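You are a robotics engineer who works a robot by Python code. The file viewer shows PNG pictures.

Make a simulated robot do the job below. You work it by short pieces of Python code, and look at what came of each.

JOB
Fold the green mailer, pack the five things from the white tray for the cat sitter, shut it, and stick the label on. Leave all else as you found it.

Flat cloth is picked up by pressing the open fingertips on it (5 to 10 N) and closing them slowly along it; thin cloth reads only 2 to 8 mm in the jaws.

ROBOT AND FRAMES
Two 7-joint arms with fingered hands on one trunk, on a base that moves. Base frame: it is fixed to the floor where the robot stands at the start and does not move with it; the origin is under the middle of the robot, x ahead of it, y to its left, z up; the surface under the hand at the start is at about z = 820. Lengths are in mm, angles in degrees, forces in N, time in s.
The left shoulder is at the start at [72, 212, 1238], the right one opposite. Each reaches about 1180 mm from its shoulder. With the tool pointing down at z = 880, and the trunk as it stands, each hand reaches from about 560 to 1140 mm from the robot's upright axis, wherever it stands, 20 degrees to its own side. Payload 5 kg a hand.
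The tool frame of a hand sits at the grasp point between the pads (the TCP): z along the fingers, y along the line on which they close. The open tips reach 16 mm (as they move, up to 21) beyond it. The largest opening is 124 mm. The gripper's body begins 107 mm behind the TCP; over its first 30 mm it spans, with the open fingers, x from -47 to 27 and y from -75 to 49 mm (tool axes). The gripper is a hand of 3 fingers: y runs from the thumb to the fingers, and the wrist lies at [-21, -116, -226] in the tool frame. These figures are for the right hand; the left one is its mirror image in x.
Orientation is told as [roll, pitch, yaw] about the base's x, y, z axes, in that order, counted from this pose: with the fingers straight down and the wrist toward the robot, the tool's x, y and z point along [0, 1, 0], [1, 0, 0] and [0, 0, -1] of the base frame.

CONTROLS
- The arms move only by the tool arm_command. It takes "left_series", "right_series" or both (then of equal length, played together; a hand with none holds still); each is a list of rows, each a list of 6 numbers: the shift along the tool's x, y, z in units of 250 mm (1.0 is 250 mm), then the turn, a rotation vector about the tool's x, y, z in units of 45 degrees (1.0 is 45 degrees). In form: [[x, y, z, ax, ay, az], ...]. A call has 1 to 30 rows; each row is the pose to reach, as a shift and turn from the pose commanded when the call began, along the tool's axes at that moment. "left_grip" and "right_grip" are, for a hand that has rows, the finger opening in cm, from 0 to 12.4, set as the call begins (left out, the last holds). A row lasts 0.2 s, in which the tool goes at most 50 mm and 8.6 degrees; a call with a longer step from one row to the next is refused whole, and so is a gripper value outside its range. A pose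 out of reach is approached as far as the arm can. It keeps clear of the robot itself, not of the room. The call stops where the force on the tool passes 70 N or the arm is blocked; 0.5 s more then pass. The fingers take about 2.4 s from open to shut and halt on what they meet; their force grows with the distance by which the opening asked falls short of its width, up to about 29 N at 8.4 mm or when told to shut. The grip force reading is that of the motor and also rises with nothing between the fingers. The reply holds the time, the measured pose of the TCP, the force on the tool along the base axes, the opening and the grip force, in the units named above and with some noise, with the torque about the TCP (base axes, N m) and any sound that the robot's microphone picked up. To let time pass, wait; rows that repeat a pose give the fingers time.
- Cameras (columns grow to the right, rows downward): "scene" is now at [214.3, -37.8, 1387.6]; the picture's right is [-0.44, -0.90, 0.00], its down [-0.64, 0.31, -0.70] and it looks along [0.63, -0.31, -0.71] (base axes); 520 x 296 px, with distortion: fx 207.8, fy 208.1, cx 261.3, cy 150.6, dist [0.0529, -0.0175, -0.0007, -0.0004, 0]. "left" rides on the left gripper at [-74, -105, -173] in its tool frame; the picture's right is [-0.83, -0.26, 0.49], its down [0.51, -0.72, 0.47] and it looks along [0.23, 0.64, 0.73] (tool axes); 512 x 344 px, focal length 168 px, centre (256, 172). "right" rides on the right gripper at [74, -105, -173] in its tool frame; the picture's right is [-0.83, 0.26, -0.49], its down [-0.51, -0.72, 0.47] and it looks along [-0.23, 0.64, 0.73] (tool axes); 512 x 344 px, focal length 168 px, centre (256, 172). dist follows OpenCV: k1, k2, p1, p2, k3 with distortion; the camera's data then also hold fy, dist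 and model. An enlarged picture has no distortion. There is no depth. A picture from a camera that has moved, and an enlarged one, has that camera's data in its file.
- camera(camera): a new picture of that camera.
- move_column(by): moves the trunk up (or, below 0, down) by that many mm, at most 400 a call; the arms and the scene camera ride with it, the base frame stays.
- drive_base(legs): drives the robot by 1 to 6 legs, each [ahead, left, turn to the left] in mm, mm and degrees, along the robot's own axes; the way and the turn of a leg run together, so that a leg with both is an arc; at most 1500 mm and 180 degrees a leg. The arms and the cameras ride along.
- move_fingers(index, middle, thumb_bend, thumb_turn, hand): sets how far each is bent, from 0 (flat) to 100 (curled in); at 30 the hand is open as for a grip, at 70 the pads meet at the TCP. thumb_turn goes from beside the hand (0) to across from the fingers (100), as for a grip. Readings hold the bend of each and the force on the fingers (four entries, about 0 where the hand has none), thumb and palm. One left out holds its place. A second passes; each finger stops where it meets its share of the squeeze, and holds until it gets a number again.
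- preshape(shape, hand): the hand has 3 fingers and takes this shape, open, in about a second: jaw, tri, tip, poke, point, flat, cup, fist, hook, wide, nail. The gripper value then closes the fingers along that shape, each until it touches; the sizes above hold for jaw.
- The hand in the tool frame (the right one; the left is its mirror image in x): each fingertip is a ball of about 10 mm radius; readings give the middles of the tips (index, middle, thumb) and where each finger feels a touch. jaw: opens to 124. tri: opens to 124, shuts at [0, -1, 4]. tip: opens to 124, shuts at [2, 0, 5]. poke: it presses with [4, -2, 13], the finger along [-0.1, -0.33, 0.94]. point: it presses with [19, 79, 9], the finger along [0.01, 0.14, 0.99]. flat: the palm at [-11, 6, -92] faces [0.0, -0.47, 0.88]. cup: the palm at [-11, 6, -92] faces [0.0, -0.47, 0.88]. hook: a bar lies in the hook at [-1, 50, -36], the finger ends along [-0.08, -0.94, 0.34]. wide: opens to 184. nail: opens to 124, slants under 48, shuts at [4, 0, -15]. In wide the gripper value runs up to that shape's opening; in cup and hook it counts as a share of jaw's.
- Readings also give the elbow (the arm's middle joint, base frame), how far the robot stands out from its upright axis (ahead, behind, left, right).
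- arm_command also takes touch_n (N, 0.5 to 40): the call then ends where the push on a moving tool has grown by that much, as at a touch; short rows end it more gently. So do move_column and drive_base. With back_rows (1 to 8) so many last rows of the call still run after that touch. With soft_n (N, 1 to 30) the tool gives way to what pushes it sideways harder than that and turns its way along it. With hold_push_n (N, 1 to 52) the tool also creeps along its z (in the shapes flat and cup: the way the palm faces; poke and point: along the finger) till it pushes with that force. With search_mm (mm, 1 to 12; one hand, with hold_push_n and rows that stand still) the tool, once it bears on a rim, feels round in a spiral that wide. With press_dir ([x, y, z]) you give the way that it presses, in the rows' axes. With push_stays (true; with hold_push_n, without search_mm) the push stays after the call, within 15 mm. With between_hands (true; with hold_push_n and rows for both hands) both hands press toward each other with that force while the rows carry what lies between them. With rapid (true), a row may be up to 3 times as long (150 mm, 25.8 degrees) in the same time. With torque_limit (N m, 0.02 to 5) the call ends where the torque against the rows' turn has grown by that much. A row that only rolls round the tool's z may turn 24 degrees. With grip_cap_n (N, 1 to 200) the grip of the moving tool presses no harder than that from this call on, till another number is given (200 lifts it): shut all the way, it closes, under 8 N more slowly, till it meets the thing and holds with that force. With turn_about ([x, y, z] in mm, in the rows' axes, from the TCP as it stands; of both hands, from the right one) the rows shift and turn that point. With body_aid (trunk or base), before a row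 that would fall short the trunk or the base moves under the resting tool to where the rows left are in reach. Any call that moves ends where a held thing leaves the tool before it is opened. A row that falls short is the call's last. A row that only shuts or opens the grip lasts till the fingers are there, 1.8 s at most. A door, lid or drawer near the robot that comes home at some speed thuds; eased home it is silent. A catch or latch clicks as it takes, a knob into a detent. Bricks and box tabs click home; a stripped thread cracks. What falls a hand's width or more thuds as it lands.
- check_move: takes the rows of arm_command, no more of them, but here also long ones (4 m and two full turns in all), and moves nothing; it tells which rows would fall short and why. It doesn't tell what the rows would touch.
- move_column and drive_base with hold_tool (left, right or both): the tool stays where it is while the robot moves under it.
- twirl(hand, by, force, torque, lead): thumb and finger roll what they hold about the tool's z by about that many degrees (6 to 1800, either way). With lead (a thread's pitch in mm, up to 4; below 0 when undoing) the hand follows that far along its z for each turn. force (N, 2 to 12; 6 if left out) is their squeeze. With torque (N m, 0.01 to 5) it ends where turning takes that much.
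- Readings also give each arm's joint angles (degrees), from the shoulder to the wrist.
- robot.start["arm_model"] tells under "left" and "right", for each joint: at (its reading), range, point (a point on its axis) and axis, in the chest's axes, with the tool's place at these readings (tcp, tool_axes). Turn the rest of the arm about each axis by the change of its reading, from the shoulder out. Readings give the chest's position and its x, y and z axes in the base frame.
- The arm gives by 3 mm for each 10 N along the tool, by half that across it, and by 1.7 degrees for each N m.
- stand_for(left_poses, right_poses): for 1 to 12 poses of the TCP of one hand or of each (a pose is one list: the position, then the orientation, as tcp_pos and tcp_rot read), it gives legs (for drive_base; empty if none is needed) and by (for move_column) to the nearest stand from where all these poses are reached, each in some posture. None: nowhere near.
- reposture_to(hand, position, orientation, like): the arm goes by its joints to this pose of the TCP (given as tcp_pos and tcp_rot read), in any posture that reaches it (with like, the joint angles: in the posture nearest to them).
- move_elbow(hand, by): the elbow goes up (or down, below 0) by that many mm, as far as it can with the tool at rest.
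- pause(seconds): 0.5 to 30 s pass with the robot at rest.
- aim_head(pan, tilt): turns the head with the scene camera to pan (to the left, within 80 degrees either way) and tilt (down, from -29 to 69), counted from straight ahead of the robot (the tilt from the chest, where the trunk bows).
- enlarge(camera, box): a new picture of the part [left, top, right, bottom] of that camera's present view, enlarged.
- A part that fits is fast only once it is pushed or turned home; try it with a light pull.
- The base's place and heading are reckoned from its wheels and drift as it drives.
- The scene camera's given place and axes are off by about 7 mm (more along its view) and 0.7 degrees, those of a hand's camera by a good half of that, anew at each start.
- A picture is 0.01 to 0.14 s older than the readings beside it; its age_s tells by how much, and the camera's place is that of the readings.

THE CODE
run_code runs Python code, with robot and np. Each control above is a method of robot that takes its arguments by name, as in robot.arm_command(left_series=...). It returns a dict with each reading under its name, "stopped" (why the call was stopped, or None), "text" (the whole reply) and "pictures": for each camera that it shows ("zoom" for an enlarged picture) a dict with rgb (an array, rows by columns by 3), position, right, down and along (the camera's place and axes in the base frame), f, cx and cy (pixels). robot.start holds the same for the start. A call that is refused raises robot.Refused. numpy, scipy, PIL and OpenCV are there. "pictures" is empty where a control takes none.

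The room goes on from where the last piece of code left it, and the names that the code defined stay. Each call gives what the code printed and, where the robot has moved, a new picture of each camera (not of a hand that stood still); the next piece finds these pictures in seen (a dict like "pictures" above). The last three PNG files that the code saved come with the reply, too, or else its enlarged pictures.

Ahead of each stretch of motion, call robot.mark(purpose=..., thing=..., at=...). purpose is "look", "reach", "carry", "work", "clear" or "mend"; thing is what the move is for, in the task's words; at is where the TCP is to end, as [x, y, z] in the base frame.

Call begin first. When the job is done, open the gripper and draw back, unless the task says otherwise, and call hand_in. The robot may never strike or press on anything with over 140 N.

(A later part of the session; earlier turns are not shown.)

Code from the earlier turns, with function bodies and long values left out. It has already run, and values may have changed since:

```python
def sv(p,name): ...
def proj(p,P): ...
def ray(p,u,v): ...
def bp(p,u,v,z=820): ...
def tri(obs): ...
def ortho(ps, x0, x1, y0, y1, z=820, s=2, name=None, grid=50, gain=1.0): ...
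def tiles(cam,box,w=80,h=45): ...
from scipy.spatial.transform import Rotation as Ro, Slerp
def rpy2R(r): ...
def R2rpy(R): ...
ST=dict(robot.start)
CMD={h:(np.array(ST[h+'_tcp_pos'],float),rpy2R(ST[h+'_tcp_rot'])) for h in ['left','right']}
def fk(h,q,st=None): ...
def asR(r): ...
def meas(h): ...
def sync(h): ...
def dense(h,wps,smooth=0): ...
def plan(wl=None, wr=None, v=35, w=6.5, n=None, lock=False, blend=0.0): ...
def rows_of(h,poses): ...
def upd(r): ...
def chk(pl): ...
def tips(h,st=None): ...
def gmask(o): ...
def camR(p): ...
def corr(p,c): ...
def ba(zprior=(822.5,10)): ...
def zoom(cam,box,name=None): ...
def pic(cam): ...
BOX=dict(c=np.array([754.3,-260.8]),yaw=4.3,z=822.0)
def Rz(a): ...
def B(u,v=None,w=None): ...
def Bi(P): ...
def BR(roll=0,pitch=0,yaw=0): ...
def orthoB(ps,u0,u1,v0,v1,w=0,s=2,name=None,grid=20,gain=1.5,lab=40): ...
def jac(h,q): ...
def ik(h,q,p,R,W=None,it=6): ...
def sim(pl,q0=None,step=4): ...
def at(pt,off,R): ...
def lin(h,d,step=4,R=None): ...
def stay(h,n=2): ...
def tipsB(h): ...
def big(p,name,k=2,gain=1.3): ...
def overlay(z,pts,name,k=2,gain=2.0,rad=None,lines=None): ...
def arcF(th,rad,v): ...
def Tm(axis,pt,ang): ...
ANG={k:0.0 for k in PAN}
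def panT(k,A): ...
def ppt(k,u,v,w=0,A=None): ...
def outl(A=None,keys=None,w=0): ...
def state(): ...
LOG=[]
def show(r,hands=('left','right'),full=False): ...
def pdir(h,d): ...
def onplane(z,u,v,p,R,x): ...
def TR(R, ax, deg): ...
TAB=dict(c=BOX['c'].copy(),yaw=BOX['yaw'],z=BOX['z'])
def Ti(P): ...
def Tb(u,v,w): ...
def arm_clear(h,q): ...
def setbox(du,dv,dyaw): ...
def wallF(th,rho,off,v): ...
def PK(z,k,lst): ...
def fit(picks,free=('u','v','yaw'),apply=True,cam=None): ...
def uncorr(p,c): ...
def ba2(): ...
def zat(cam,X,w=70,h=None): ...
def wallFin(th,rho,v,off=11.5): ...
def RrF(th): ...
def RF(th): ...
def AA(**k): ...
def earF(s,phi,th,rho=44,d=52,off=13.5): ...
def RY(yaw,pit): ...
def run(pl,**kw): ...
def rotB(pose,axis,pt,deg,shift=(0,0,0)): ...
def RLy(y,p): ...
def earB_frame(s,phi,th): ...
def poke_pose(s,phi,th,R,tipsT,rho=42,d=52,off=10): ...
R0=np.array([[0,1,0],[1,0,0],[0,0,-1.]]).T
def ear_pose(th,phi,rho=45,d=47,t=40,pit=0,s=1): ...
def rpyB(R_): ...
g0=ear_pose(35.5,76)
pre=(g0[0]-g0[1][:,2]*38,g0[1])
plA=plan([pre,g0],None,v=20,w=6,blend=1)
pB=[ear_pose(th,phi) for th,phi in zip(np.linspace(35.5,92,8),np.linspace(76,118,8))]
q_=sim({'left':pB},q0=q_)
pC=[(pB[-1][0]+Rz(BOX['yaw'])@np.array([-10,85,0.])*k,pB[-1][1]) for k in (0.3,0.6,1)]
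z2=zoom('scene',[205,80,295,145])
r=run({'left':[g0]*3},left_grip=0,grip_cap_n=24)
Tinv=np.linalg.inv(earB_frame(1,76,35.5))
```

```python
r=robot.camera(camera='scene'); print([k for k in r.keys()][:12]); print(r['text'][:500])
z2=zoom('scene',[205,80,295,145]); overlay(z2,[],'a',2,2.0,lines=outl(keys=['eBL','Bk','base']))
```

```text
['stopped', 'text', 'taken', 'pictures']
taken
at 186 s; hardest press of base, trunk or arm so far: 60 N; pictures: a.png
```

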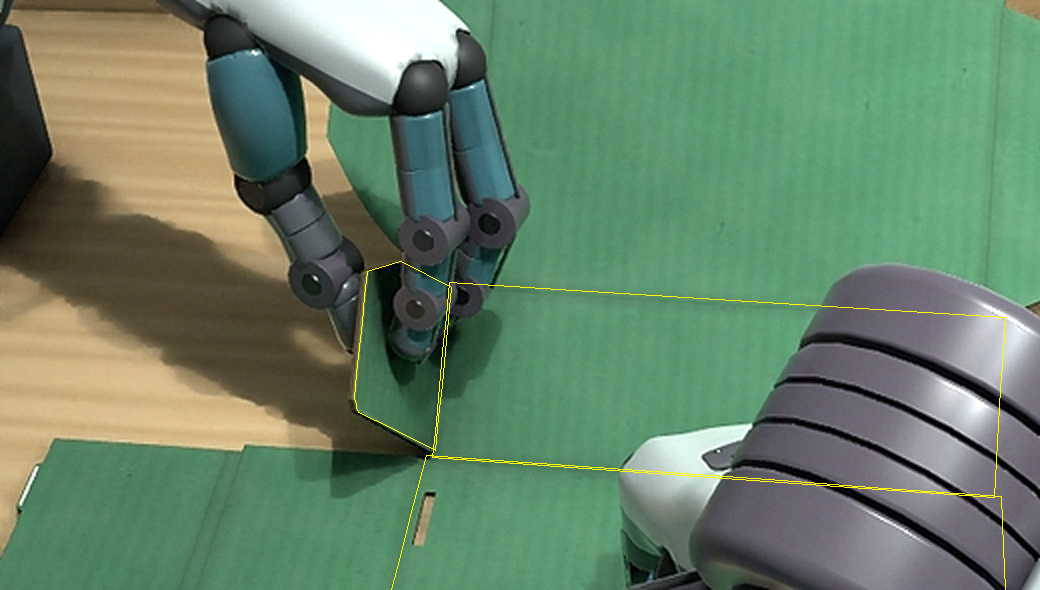

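```python
pB=[ear_pose(th,phi) for th,phi in zip(np.linspace(35.5,90,9)[1:],np.linspace(76,118,9)[1:])]
pl=plan(pB,None,v=14,w=5)
robot.mark(purpose='work',thing='pull the back wall upright by its left ear',at=[float(x) for x in pB[-1][0]])
r=run(pl,hold=1); state()
ANG['Bk']=90; ANG['eBL']=118
z=zoom('scene',[160,10,345,170]); overlay(z,[],'b',2.4,1.3,lines=outl())
pL=pic('left'); overlay(pL,[],'c',2,1.6,lines=outl())
```

```text
L B [33.1, 95.9, 50.0] r [39.9, 0.3, -62.2] F [2.0, 1.1, 2.4] w 0.0 gf 23.7 ff [13.0, 9.2, 0.1, 0.1, 22.0, 0.1]
  > left_touch: [[-7.1, -0.8, 4.6], [17.8, -1.1, 4.8], [0.6, -4.2, 2.9]]
  > right_touch: [-, [-12.0, 74.6, 15.5], -]
left B [33.1 95.9 50. ] rot [ 39.9   0.3 -62.2] F [2.0, 1.1, 2.4] T [0.04, -0.05, -0.03] ff [13.0, 9.2, 0.1, 0.1, 22.0, 0.1] tips [[-7.7, 3.9, 3.7], [17.3, 5.7, 4.7], [0.0, -12.0, 3.0]] q [78.4, 43.1, -64.9, 112.0, 29.1, -56.4, -9.0]
right B [-82.   -8.4  16.8] rot [-0.2  0.8 14.5] F [-7.3, -3.2, 28.7] T [0.22, -2.06, -0.23] ff [0.0, 29.1, 0.0, 0.0, 0.0, 0.0] tips [[8.0, 70.6, 4.3], [-15.5, 72.1, 4.3], [0.8, -71.9, 1.9]] q [70.3, 31.4, -58.7, 117.9, 25.6, -87.9, 53.3]
at 189 s; hardest press of base, trunk or arm so far: 60 N; pictures: scene, left, b.png, c.png
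```

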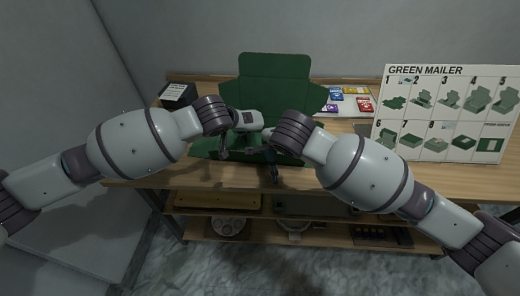

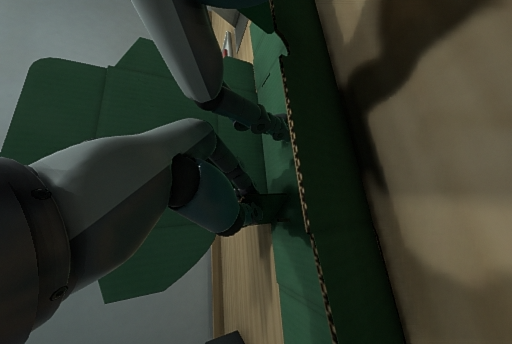

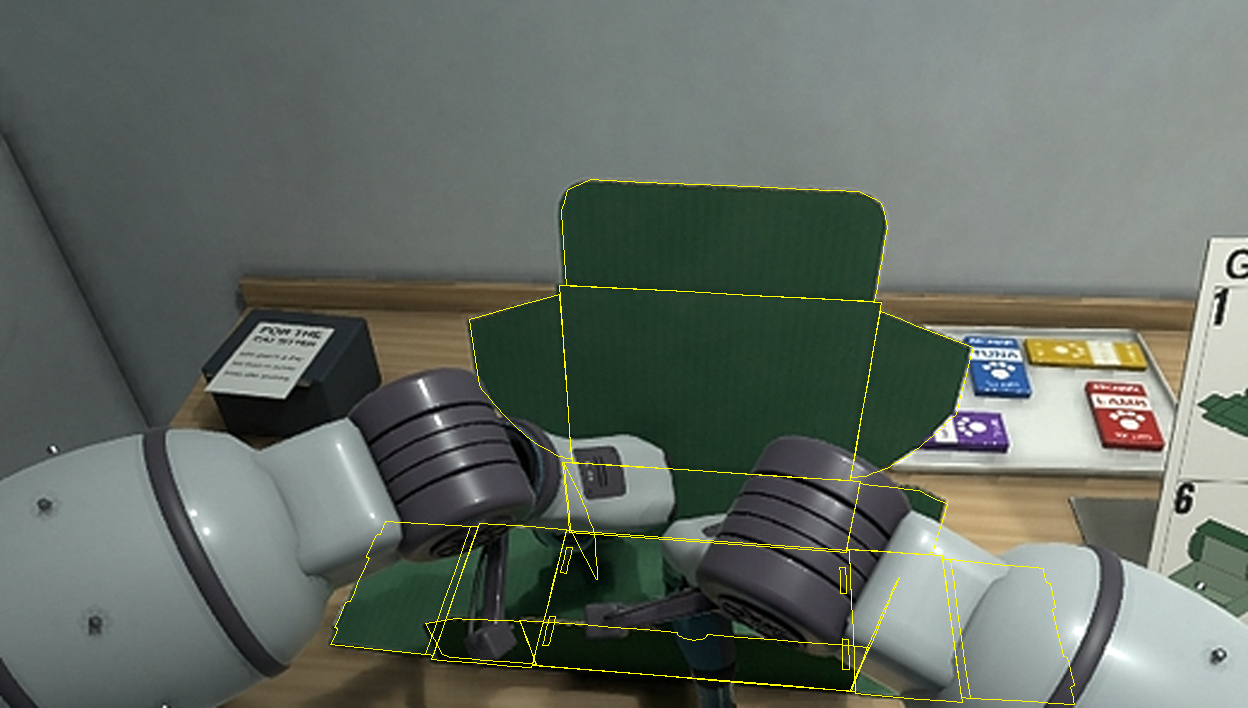

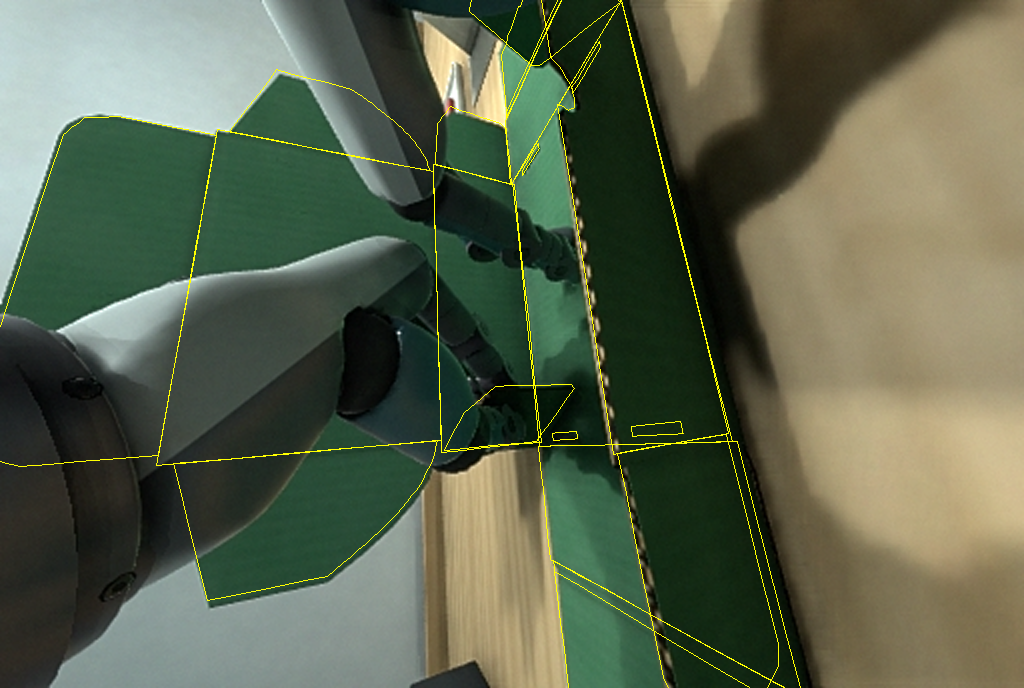

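```python
z=zoom('scene',[150,140,400,240])
overlay(z,[],'a',2,1.5,lines=[np.array([Tb(-200,v,-2) for v in np.linspace(-600,400,11)]),np.array([Tb(-200,v,-32) for v in np.linspace(-600,400,11)])])
pR=pic('right'); overlay(pR,[],'c',2,1.5,lines=[np.array([Tb(-200,v,-2) for v in np.linspace(-600,400,11)])]+outl(keys=['base','F','oL','iL']))
import copy
BOX0=copy.deepcopy(BOX)
def boxT(u,v,yaw): return dict(c=Tb(u,v,0)[:2],yaw=TAB['yaw']+yaw,z=822.0)
class inbox:
    def __init__(s,b): s.b=b
    def __enter__(s): s.o=dict(BOX); BOX.update(s.b)
    def __exit__(s,*a): BOX.update(s.o)
def carry_path(u1,v1,y1,fl,fr,n=6):
    u0,v0,_=Ti(B(0,0,0)); y0=BOX['yaw']-TAB['yaw']; L=[];R_=[]
    for k in np.linspace(0,1,n+1)[1:]:
        with inbox(boxT(u0+(u1-u0)*k,v0+(v1-v0)*k,y0+(y1-y0)*k)):
            if fl: L.append(fl(k))
            if fr: R_.append(fr(k))
    return L,R_
gR=lambda k:(B(-84,-50,46),RY(0,0))
plR=plan(None,[(B(-84,-18,33),RY(10,0)),gR(0)],v=9,w=3,blend=1); q_=sim(plR)
L_,R_=carry_path(-103,-45,-15,lambda k:ear_pose(90,118+8*k),gR)
q2=sim({'left':L_,'right':R_},q0=q_)
```

```text
right n 6 q [ 70.  33. -56. 122.  22. -98.  64.] elbow [-392. -505.  124.] wrist [-223. -123.  272.] {'table': 118, 'wall': 694, 'card': 251} err 0.2
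left n 6 q [ 75.  48. -65. 121.  28. -56.  -8.] elbow [-418.  484.  201.] wrist [-206.   96.  234.] {'table': 133, 'wall': 94, 'card': 474} err 0.1
right n 6 q [  78.   31.  -72.  130.   22. -112.   90.] elbow [-352. -488.  156.] wrist [-315.  -62.  272.] {'table': 133, 'wall': 647, 'card': 270} err 0.3
at 189 s; hardest press of base, trunk or arm so far: 60 N; pictures: a.png, c.png
```

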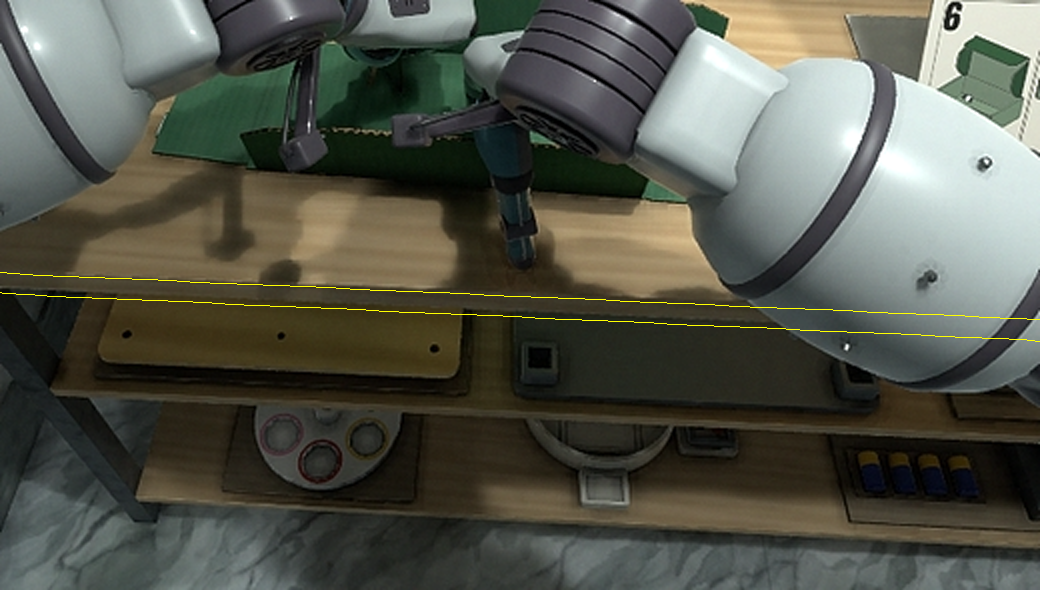

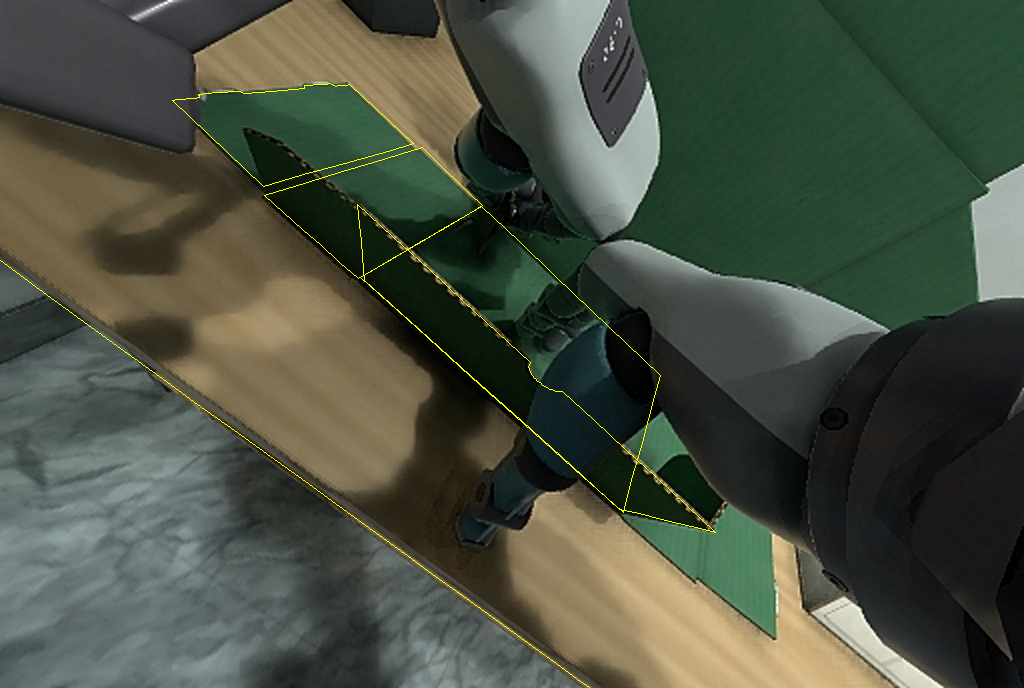

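```python
for vv,roll,pit in [(-40,15,-8),(-30,25,-8),(-30,25,0),(-30,-20,-8)]:
    gR=lambda k:(B(-85,vv,47),TR(RY(0,pit),'y',roll))
    print(vv,roll,pit,rpyB(gR(0)[1]))
    plR=plan(None,[(B(-84,-14,33),None),gR(0)],v=9,w=4,blend=1); q_=sim(plR)
    L_,R_=carry_path(-103,-45,-15,None,gR)
    q2=sim({'right':R_},q0=q_)
```

```text
-40 15 -8 [15. -8.  0.]
right n 8 q [ 61.  37. -51. 126.  17. -80.  69.] elbow [-451. -541.  102.] wrist [-255. -169.  241.] {'table': 119, 'wall': 694, 'card': 250} err 0.3
right n 6 q [  56.   30.  -56.  136.    1. -100.   81.] elbow [-464. -487.   54.] wrist [-355. -101.  241.] {'table': 137, 'wall': 685, 'card': 282} err 0.0
-30 25 -8 [25. -8. -0.]
right n 10 q [ 56.  39. -46. 126.  20. -70.  71.] elbow [-480. -551.   90.] wrist [-254. -194.  224.] {'table': 119, 'wall': 694, 'card': 250} err 0.1
right n 6 q [ 50.  32. -51. 136.   1. -88.  83.] elbow [-508. -500.   38.] wrist [-360. -126.  224.] {'table': 136, 'wall': 710, 'card': 284} err 0.0
-30 25 0 [25.  0.  0.]
right n 10 q [ 59.  37. -45. 124.  29. -75.  70.] elbow [-462. -542.   95.] wrist [-228. -196.  242.] {'table': 118, 'wall': 694, 'card': 250} err 0.2
right n 6 q [ 53.  32. -49. 135.  12. -91.  85.] elbow [-487. -502.   50.] wrist [-334. -133.  242.] {'table': 130, 'wall': 717, 'card': 270} err 0.0
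-30 -20 -8 [-20.  -8.  -0.]
right n 9 q [  77.   25.  -69.  118.    6. -113.   60.] elbow [-341. -442.  137.] wrist [-248.  -23.  248.] {'table': 113, 'wall': 607, 'card': 250} err 0.1
right n 6 q [ 115.   16. -111.  121.   48. -113.  116.] elbow [-221. -369.  386.] wrist [-318.   41.  248.] {'table': 181, 'wall': 544, 'card': 269} err 0.1
at 189 s; hardest press of base, trunk or arm so far: 60 N; pictures: none, as the robot has not moved
```

```python
gR=lambda k:(B(-84,-40,47),TR(RY(0,-3),'y',12))
plR=plan(None,[(B(-84,-14,33),None),gR(0)],v=7,w=3,blend=1); q_=sim(plR)
L_,R_=carry_path(-92,-45,-18,lambda k:ear_pose(90,118+10*k),gR)
sim({'left':L_,'right':R_},q0=q_)
robot.mark(purpose='reach',thing='front wall of the mailer',at=[float(x) for x in gR(0)[0]])
r=run(plR,goon=True,hold=3,right_grip=0,grip_cap_n=12); state()
```

```text
right n 9 q [ 64.  36. -51. 124.  22. -86.  68.] elbow [-430. -528.  108.] wrist [-236. -159.  257.] {'table': 118, 'wall': 694, 'card': 249} err 0.2
left n 6 q [ 77.  47. -66. 118.  30. -55. -10.] elbow [-409.  478.  202.] wrist [-189.   94.  234.] {'table': 132, 'wall': 100, 'card': 473} err 0.1
right n 6 q [  60.   28.  -57.  132.    7. -106.   83.] elbow [-433. -467.   64.] wrist [-326.  -82.  257.] {'table': 133, 'wall': 667, 'card': 273} err 0.0
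!! off right 14.7 4.1
R B [-85.2, -39.1, 32.4] r [11.7, 1.0, 1.0] F [-0.3, -0.2, -0.6] w 99.3 gf 0.0 ff [0.0, 0.1, 0.0, 0.0, 0.0, 0.1]
  > left_touch: [[-9.3, -0.7, 4.0], [15.0, -2.2, 3.5], [0.2, -3.2, 3.4]]
left B [35.  95.8 49.3] rot [ 39.8   0.2 -62.1] F [-2.0, -0.9, 6.0] T [0.04, 0.01, -0.02] ff [14.2, 9.3, 0.0, 0.1, 23.9, 0.1] tips [[-7.7, 3.9, 3.7], [14.7, 5.8, 4.0], [0.0, -12.0, 3.0]] q [78.5, 43.1, -64.8, 112.3, 29.2, -56.7, -8.9]
right B [-85.2 -39.1  32.4] rot [11.7  1.   1. ] F [-0.3, -0.2, -0.6] T [0.0, 0.01, 0.01] ff [0.0, 0.1, 0.0, 0.0, 0.0, 0.1] tips [[9.6, 67.3, 4.5], [-14.7, 37.0, 5.0], [0.1, -68.1, 3.6]] q [64.1, 35.2, -50.8, 122.6, 26.1, -86.8, 66.3]
at 192 s; hardest press of base, trunk or arm so far: 60 N; pictures: scene, right
```

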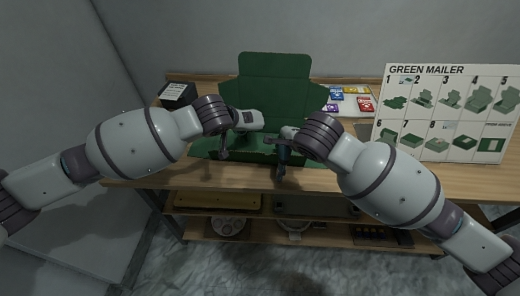

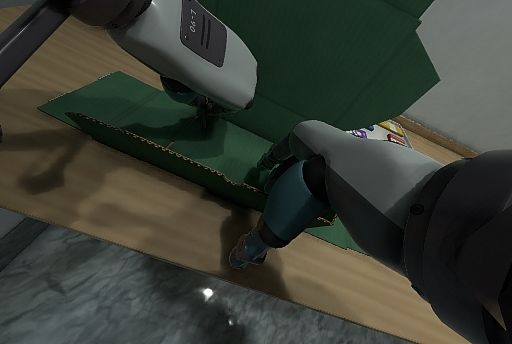

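```python
print(LOG[-1] if isinstance(LOG[-1],str) else type(LOG[-1]))
print(r['text'][-900:])
pR=pic('right'); overlay(pR,[],'c',2,1.8,lines=outl(keys=['base','F','oL','iL','Bk','lid']))
```

```text
time_s: 192.1
left_tcp_pos: [772.2, -226.2, 871.3]
left_tcp_rot: [39.8, 0.2, -60.8]
left_wrist_force: [-2.0, -0.9, 6.0]
left_mean force: [-1.73, -0.72, 5.96]
left_ft_torque: [0.04, 0.01, -0.02]
left_grip_width: 0.0
left_grip_force: 23.9
left_shape: jaw
left_bend: [71.0, 71.0, 69.0, 100.0]
left_finger forces: [14.2, 9.3, 0.0, 0.1, 23.9, 0.1]
left_fingertips: [[-7.7, 3.9, 3.7], [14.7, 5.8, 4.0], [0.0, -12.0, 3.0]]
left_touch: [[-9.3, -0.7, 4.0], [15.0, -2.2, 3.5], [0.2, -3.2, 3.4]]
left_joint angles: [78.5, 43.1, -64.8, 112.3, 29.2, -56.7, -8.9]
left_elbow: [338.8, 165.9, 1016.9]
right_tcp_pos: [655.2, -363.8, 854.4]
right_tcp_rot: [11.7, 1.0, 2.3]
right_wrist_force: [-0.3, -0.2, -0.6]
right_mean force: [-0.12, -0.25, -0.11]
right_ft_torque: [0.0, 0.01, 0.01]
right_grip_width: 99.3
right_grip_force: 0.0
right_shape: jaw
right_bend: [32.0, 52.0, 34.0, 98.0]
right_finger forces: [0.0, 0.1, 0.0, 0.0, 0.0, 0.1]
right_fingertips: [[9.6, 67.3, 4.5], [-14.7, 37.0, 5.0], [0.1, -68.1, 3.6]]
right_joint angles: [64.1, 35.2, -50.8, 122.6, 26.1, -86.8, 66.3]
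right_elbow: [371.3, -815.5, 928.4]
right joints allow a turn about the tool's z of: [40.0, -240.0]
trunk travel left (down, up): [-434.0, 130.0]
robot x, y, heading: [6.4, -377.4, 3.9]
stands out: [810.0, 260.0, 604.0, 557.0]
chest position: [58.5, -370.8, 1248.3]
chest axes: [[0.8878, 0.0628, -0.4558], [-0.0706, 0.9975, 0.0], [0.4547, 0.0322, 0.8901]]
head pan, tilt: [4.1, 48.0]
hardest press of base, trunk or arm so far: 60 N
stops so far: 1
363.8, 854.4]
right_tcp_rot: [11.7, 1.0, 2.3]
right_wrist_force: [-0.3, -0.2, -0.6]
right_mean force: [-0.12, -0.25, -0.11]
right_ft_torque: [0.0, 0.01, 0.01]
right_grip_width: 99.3
right_grip_force: 0.0
right_shape: jaw
right_bend: [32.0, 52.0, 34.0, 98.0]
right_finger forces: [0.0, 0.1, 0.0, 0.0, 0.0, 0.1]
right_fingertips: [[9.6, 67.3, 4.5], [-14.7, 37.0, 5.0], [0.1, -68.1, 3.6]]
right_joint angles: [64.1, 35.2, -50.8, 122.6, 26.1, -86.8, 66.3]
right_elbow: [371.3, -815.5, 928.4]
right joints allow a turn about the tool's z of: [40.0, -240.0]
trunk travel left (down, up): [-434.0, 130.0]
robot x, y, heading: [6.4, -377.4, 3.9]
stands out: [810.0, 260.0, 604.0, 557.0]
chest position: [58.5, -370.8, 1248.3]
chest axes: [[0.8878, 0.0628, -0.4558], [-0.0706, 0.9975, 0.0], [0.4547, 0.0322, 0.8901]]
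head pan, tilt: [4.1, 48.0]
hardest press of base, trunk or arm so far: 60 N
stops so far: 1
at 194 s; hardest press of base, trunk or arm so far: 60 N; pictures: c.png
```

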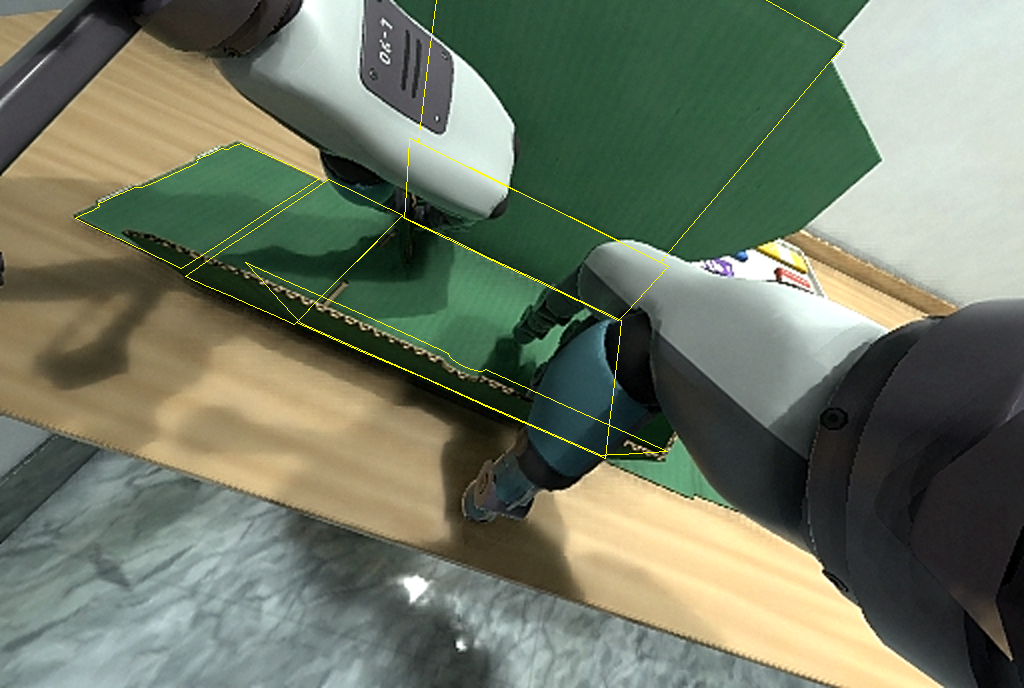

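```python
sync('right')
g=gR(0); g=(B(-83,-40,44),g[1])
pl=plan(None,[g],n=6)
r=run(pl,hold=5,right_grip=0,grip_cap_n=14); state()
```

```text
R B [-84.1, -40.0, 43.8] r [12.0, -2.7, 0.1] F [-0.4, 0.3, 0.1] w 17.8 gf 0.0 ff [0.0, 0.1, 0.0, 0.1, 0.0, 0.1]
  > left_touch: [[-8.5, -1.4, 4.4], [14.2, -1.8, 4.0], [-0.4, -4.0, 2.6]]
left B [34.7 95.3 48.9] rot [ 39.7   0.3 -62.1] F [-1.2, -1.3, 6.0] T [0.0, 0.02, -0.02] ff [13.4, 8.9, 0.0, 0.1, 22.7, 0.0] tips [[-7.7, 6.9, 5.1], [14.7, 5.8, 4.0], [0.0, -12.0, 3.0]] q [78.5, 43.1, -64.8, 112.3, 29.2, -56.7, -8.9]
right B [-84.1 -40.   43.8] rot [12.  -2.7  0.1] F [-0.4, 0.3, 0.1] T [0.02, -0.01, -0.03] ff [0.0, 0.1, 0.0, 0.1, 0.0, 0.1] tips [[8.2, 29.3, 5.4], [-15.1, 5.8, 5.1], [0.5, -22.7, 3.6]] q [63.5, 35.6, -50.7, 124.6, 22.3, -86.3, 67.5]
at 199 s; hardest press of base, trunk or arm so far: 60 N; pictures: scene, right
```

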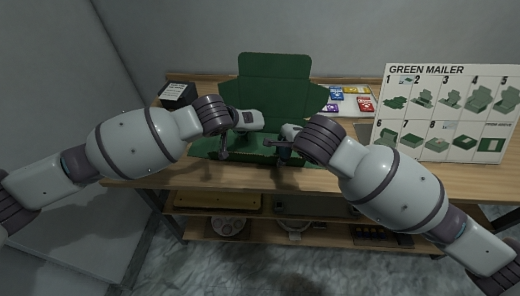

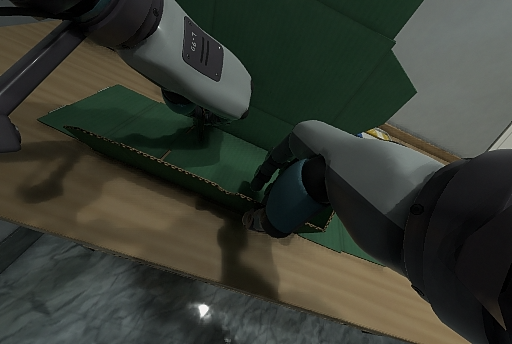

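```python
gR2=lambda k:(B(-83,-40,44),TR(RY(0,-3),'y',12))
def fl(k):
    P_,R_=ear_pose(90,118+10*k); return (P_+np.array([0,0,1.5*min(1,3*k)]),R_)
L_,R_=carry_path(-92,-45,-18,fl,gR2,n=8)
pl=plan(L_,R_,v=12,w=2.2,lock=True); print(len(pl['left']))
robot.mark(purpose='carry',thing='mailer, to overhang the table edge with its right side wall',at=[float(x) for x in R_[-1][0]])
r=run(pl,hold=1)
BOX.update(boxT(-92,-45,-18)); ANG['eBL']=128; ANG['F']=80
state()
z=zoom('scene',[160,40,345,200]); overlay(z,[],'b',2.4,1.3,lines=outl())
pR=pic('right'); overlay(pR,[],'c',2,1.8,lines=outl())
pL=pic('left'); overlay(pL,[],'a',2,1.8,lines=outl())
```

```text
8
L B [-11.0, 90.4, 49.4] r [39.8, 0.3, -67.2] F [0.9, -0.1, 3.1] w 0.0 gf 23.7 ff [12.8, 9.6, 0.0, 0.0, 21.7, 0.1]
R B [-163.1, -3.7, 43.9] r [12.3, -3.3, -15.0] F [1.5, 1.5, 2.0] w 2.2 gf 13.9 ff [4.5, 7.8, 0.0, 0.1, 10.8, 0.0]
  > left_touch: [[-8.0, -1.9, 5.3], [14.5, -0.7, 4.2], [-0.3, -3.9, 3.0]]
  > right_touch: [[8.4, -3.9, 5.0], [-15.0, -2.1, 7.4], [0.6, -8.3, 1.4]]
left B [39.5 90.9 49.4] rot [ 39.8   0.3 -52.2] F [0.9, -0.1, 3.1] T [0.05, 0.01, -0.07] ff [12.8, 9.6, 0.0, 0.0, 21.7, 0.1] tips [[-7.7, 6.9, 5.1], [15.3, 6.1, 3.1], [0.0, -12.0, 3.0]] q [77.6, 47.0, -66.3, 118.5, 30.3, -54.8, -10.0]
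right B [-83.  -39.5  43.9] rot [12.3 -3.3  0. ] F [1.5, 1.5, 2.0] T [-0.07, -0.08, 0.07] ff [4.5, 7.8, 0.0, 0.1, 10.8, 0.0] tips [[7.7, 3.3, 2.6], [-15.1, 5.8, 5.1], [0.9, -16.2, 2.8]] q [60.0, 27.5, -56.6, 132.4, 6.2, -106.1, 82.9]
at 202 s; hardest press of base, trunk or arm so far: 60 N; pictures: scene, right, left, b.png, c.png, a.png
```

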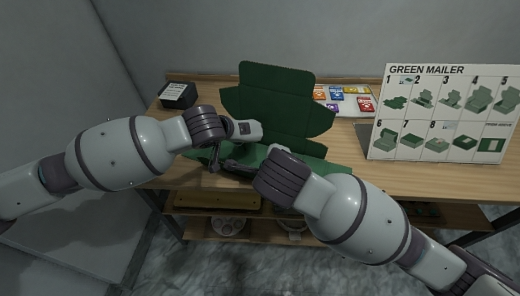

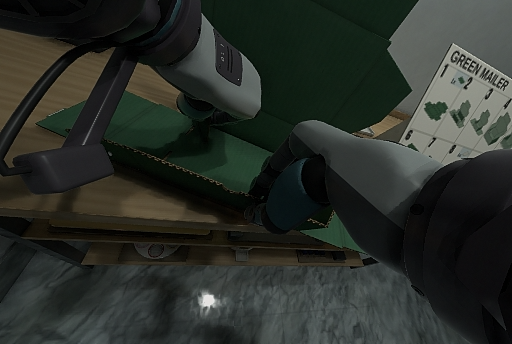

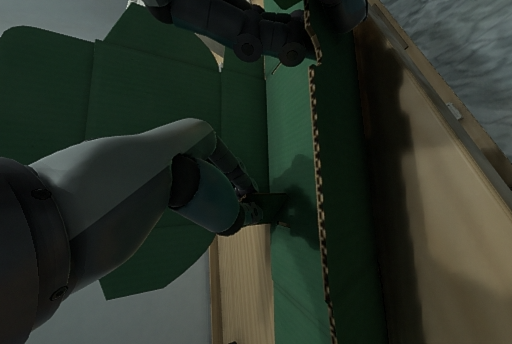

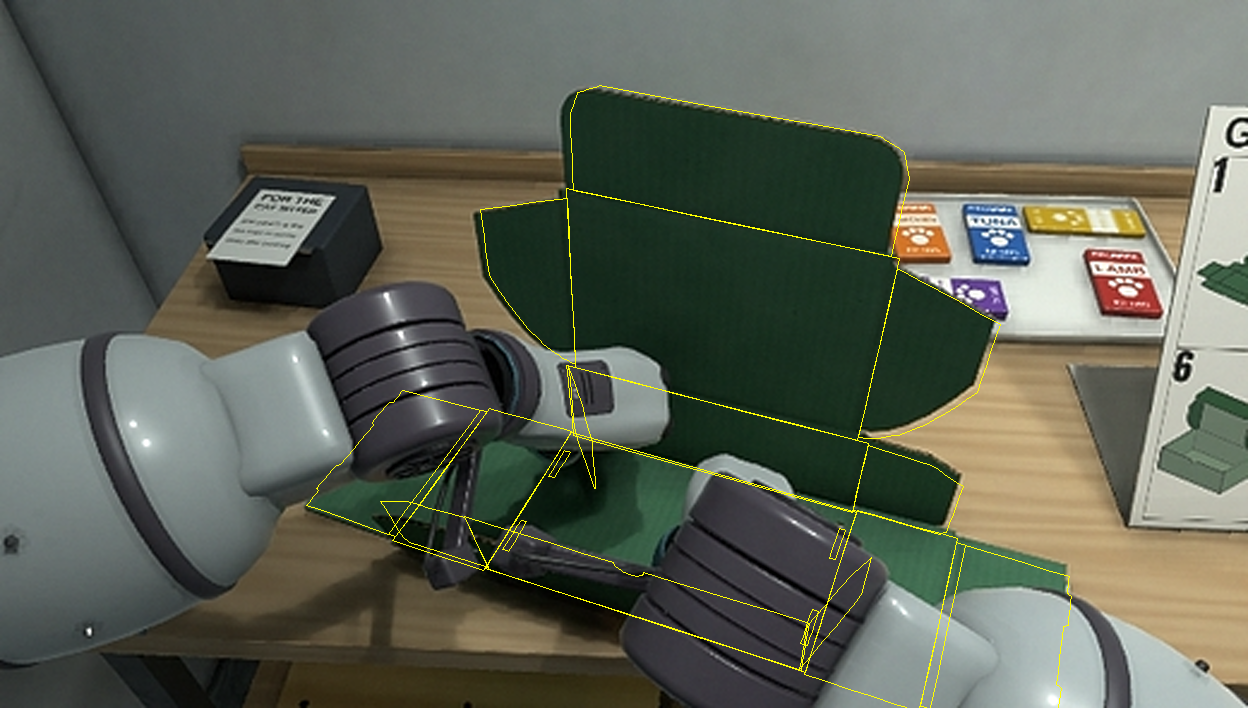

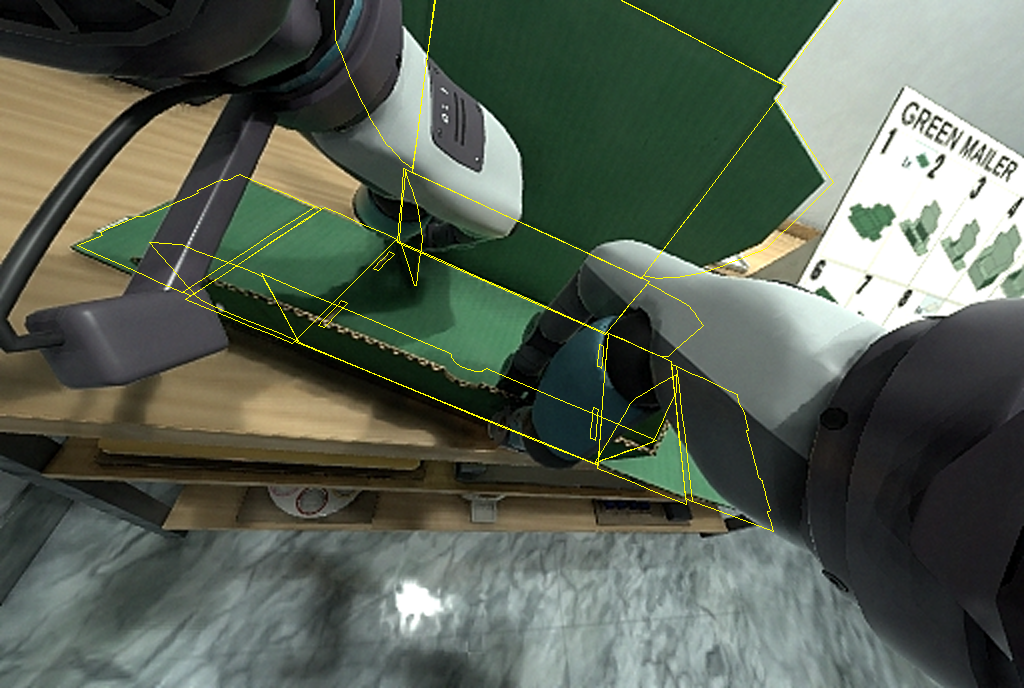

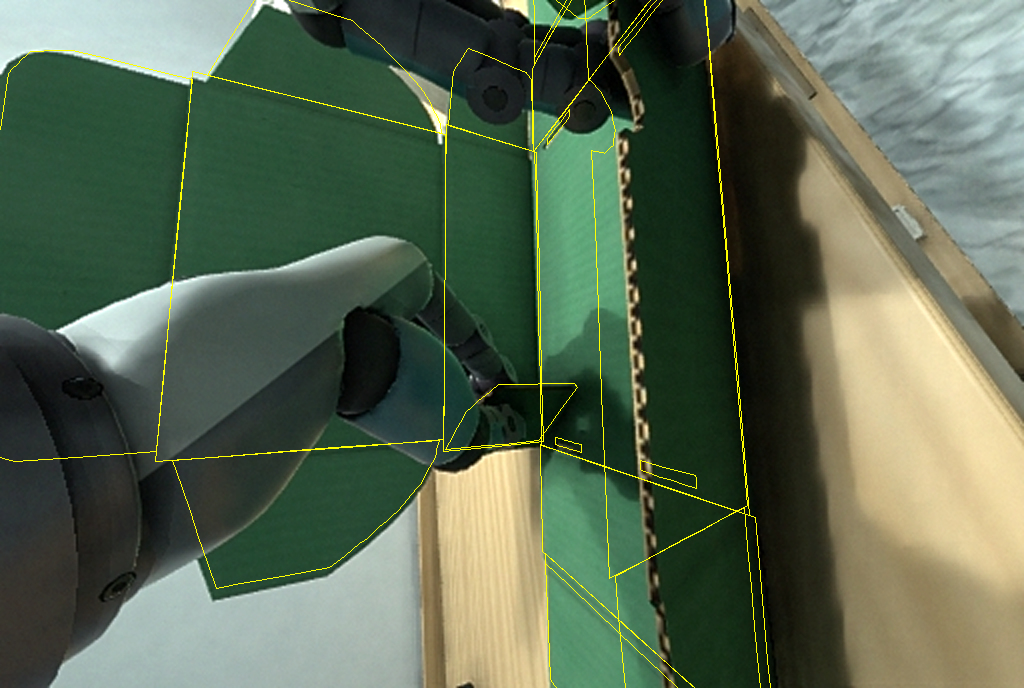

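```python
robot.mark(purpose='work',thing='hold the mailer down by its left rear ear',at=[float(x) for x in CMD['left'][0]])
r=run(stay('left',7),left_grip=0,grip_cap_n=30,hold_push_n=20,press_dir=pdir('left',[0,0,-1]),push_stays=True); state()
z=zoom('scene',[160,40,345,200]); overlay(z,[],'b',2.4,1.3,lines=outl())
pL=pic('left'); overlay(pL,[],'a',2,1.8,lines=outl())
```

```text
L B [36.6, 88.3, 43.8] r [40.2, -0.0, -52.0] F [-6.7, -0.2, 18.5] w 0.0 gf 29.0 ff [19.5, 10.0, 0.0, 0.1, 31.9, 0.0]
  > left_touch: [[-7.8, -0.7, 3.6], [15.3, -2.3, 3.0], [1.6, -4.0, 3.2]]
  > right_touch: [[8.2, -4.1, 5.9], [-14.7, -1.5, 7.6], [0.4, -7.9, 0.4]]
left B [36.6 88.3 43.8] rot [ 40.2  -0.  -52. ] F [-6.7, -0.2, 18.5] T [-0.02, -0.04, 0.06] ff [19.5, 10.0, 0.0, 0.1, 31.9, 0.0] tips [[-7.9, 6.2, 3.8], [17.4, 4.5, 2.5], [2.2, -12.2, 1.7]] q [76.7, 46.8, -66.2, 118.5, 28.9, -54.5, -9.6]
right B [-83.4 -39.3  44.3] rot [12.2 -3.4  0. ] F [3.1, 2.6, 1.8] T [-0.03, -0.13, 0.06] ff [4.6, 8.5, 0.0, 0.1, 10.7, 0.0] tips [[7.7, 3.3, 2.6], [-15.1, 5.8, 5.1], [0.9, -16.2, 2.8]] q [60.0, 27.5, -56.6, 132.2, 6.2, -106.0, 82.8]
at 203 s; hardest press of base, trunk or arm so far: 60 N; pictures: scene, left, b.png, a.png
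```

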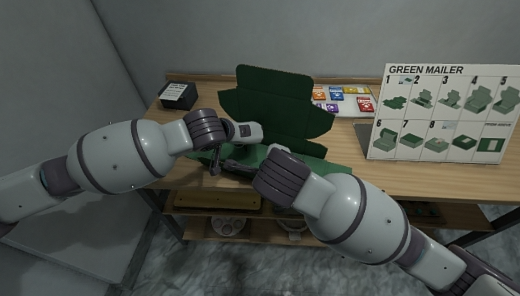

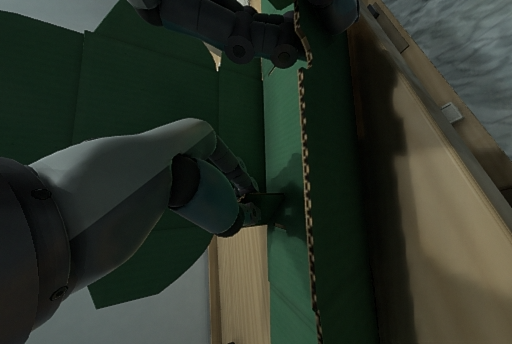

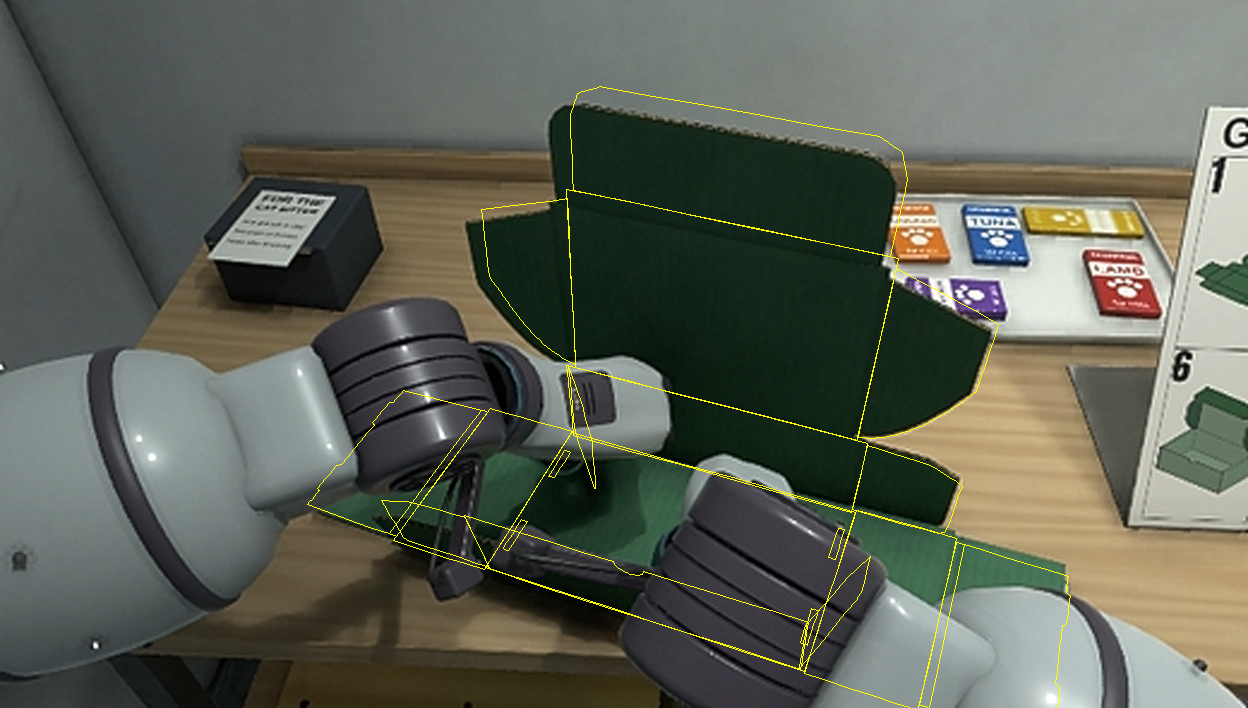

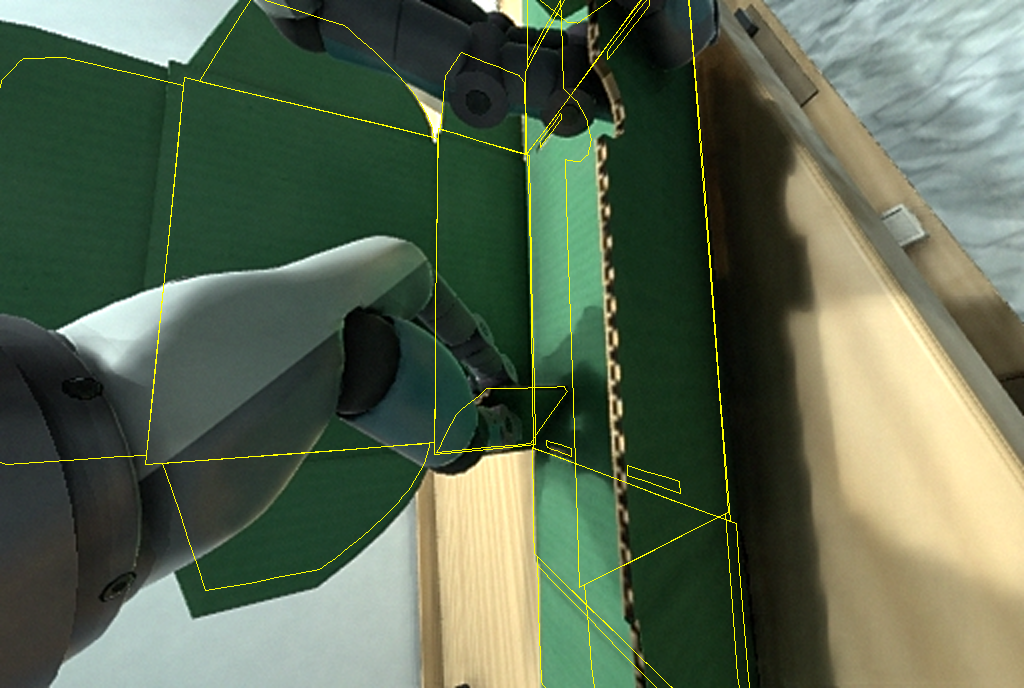

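```python
z=zoom('scene',[160,40,345,200]); 
picks=PK(z,2.4,[(1066,566,'iR',72,-286.5),(305,509,'iL',-72,286.5),(466,222,'fL',276,182),(990,330,'fR',276,-182),(553,198,'lid',306,113),(891,264,'lid',306,-113),(943,525,'eBR',80.5,-189)])
x_=fit(picks,free=('u','v','yaw','Bk'),apply=True)
ANG['F']=70
overlay(z,[],'b',2.4,1.3,lines=outl())
def cmd_est(h):
    p_,R_=meas(h); F_=np.array(ST[h+'_wrist_force'],float)
    return p_-R_@(np.array([.15,.15,.3])*(R_.T@F_)),R_
print(Bi(cmd_est('left')[0]),Bi(CMD['left'][0]),Bi(meas('left')[0]))
Tinv=np.linalg.inv(earB_frame(1,128,ANG['Bk']))
print([np.round((Tinv@np.r_[t,1])[:3]-[77,121,0],1) for t in tipsB('left')])
```

```text
fit {'u': np.float64(2.8), 'v': np.float64(1.0), 'yaw': np.float64(1.5), 'Bk': np.float64(93.9)} res mm [1.0, 0.2, 1.4, 1.9, 1.3, 1.5, 5.0] 
box in table frame [-89.1 -44.9   0. ] -16.53
[38.41808178 87.71964965 38.94845548] [36.03216745 86.43289816 43.8       ] [36.03216745 86.43289816 43.8       ]
[array([39.5, 55.3,  8.7]), array([55.8, 35.8,  8.2]), array([48. , 47.9, -9.1])]
at 203 s; hardest press of base, trunk or arm so far: 60 N; pictures: b.png
```

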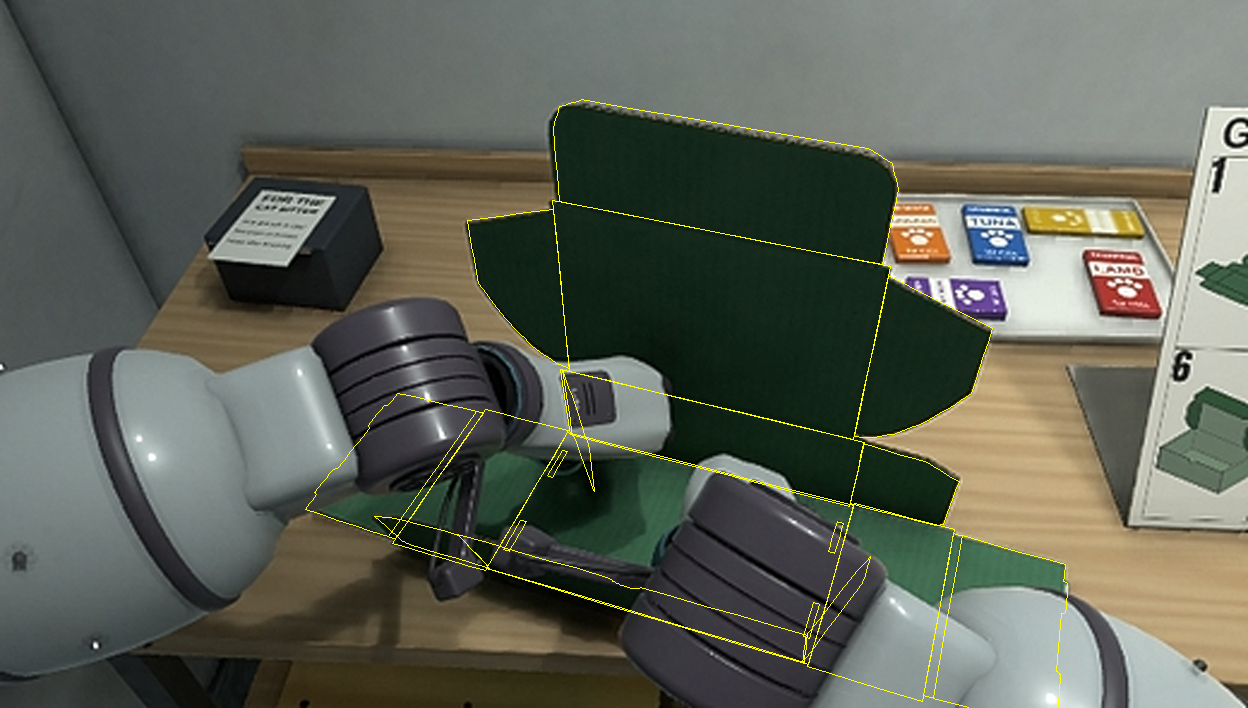

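```python
CMD['left']=cmd_est('left')
wl=[ear_pose(92,128,rho=32,d=51,t=31),ear_pose(92,128,rho=16,d=55,t=21)]
pl=plan(wl,None,v=5,w=3,blend=1); sim(pl)
robot.mark(purpose='work',thing='hold the mailer down: slide the pinch down the ear onto the base',at=[float(x) for x in wl[-1][0]])
r=run(pl,left_grip=0,grip_cap_n=4.5,hold=2,goon=True); state(); print(tipsB('left'))
def lidfit(z,k,lst): return fit(PK(z,k,lst),free=('Bk',),apply=True)
z=zoom('scene',[160,40,345,200]); overlay(z,[],'b',2.4,1.3,lines=outl())
pL=pic('left'); overlay(pL,[],'a',2,1.8,lines=outl())
```

```text
left n 6 q [ 79.  47. -66. 112.  50. -53. -13.] elbow [-397.  477.  213.] wrist [-141.  116.  231.] {'table': 136, 'wall': 98, 'card': 491} err 0.0
L B [32.3, 88.0, 20.6] r [22.5, -1.4, -52.3] F [0.5, 1.5, 11.9] w 0.0 gf 4.7 ff [7.3, 5.4, 0.0, 0.0, 5.2, 0.0]
  > left_touch: [[-12.2, 4.9, 13.4], [15.9, -1.4, 5.0], [1.2, -4.6, 2.2]]
  > right_touch: [[7.9, -4.6, 5.0], [-15.9, -2.7, 7.1], [1.3, -8.7, 0.0]]
left B [32.3 88.  20.6] rot [ 22.5  -1.4 -52.3] F [0.5, 1.5, 11.9] T [-0.11, -0.16, -0.06] ff [7.3, 5.4, 0.0, 0.0, 5.2, 0.0] tips [[-9.6, 6.9, 3.6], [14.5, 7.3, 5.1], [2.9, -14.4, 3.3]] q [79.0, 46.9, -65.4, 111.8, 51.1, -52.8, -13.4]
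right B [-86.5 -37.2  43.9] rot [12.2 -3.4 -1.4] F [2.0, 1.7, 1.6] T [-0.02, -0.09, 0.12] ff [4.3, 9.3, 0.0, 0.1, 11.2, 0.1] tips [[7.7, 3.3, 2.6], [-15.9, 4.9, 5.0], [0.9, -16.2, 2.8]] q [60.0, 27.5, -56.6, 132.3, 6.3, -106.0, 82.8]
[[ 30.7  77.8  13.8]
 [ 48.9  91.6  21.6]
 [ 26.7 101.7  18.3]]
at 205 s; hardest press of base, trunk or arm so far: 60 N; pictures: scene, left, b.png, a.png
```

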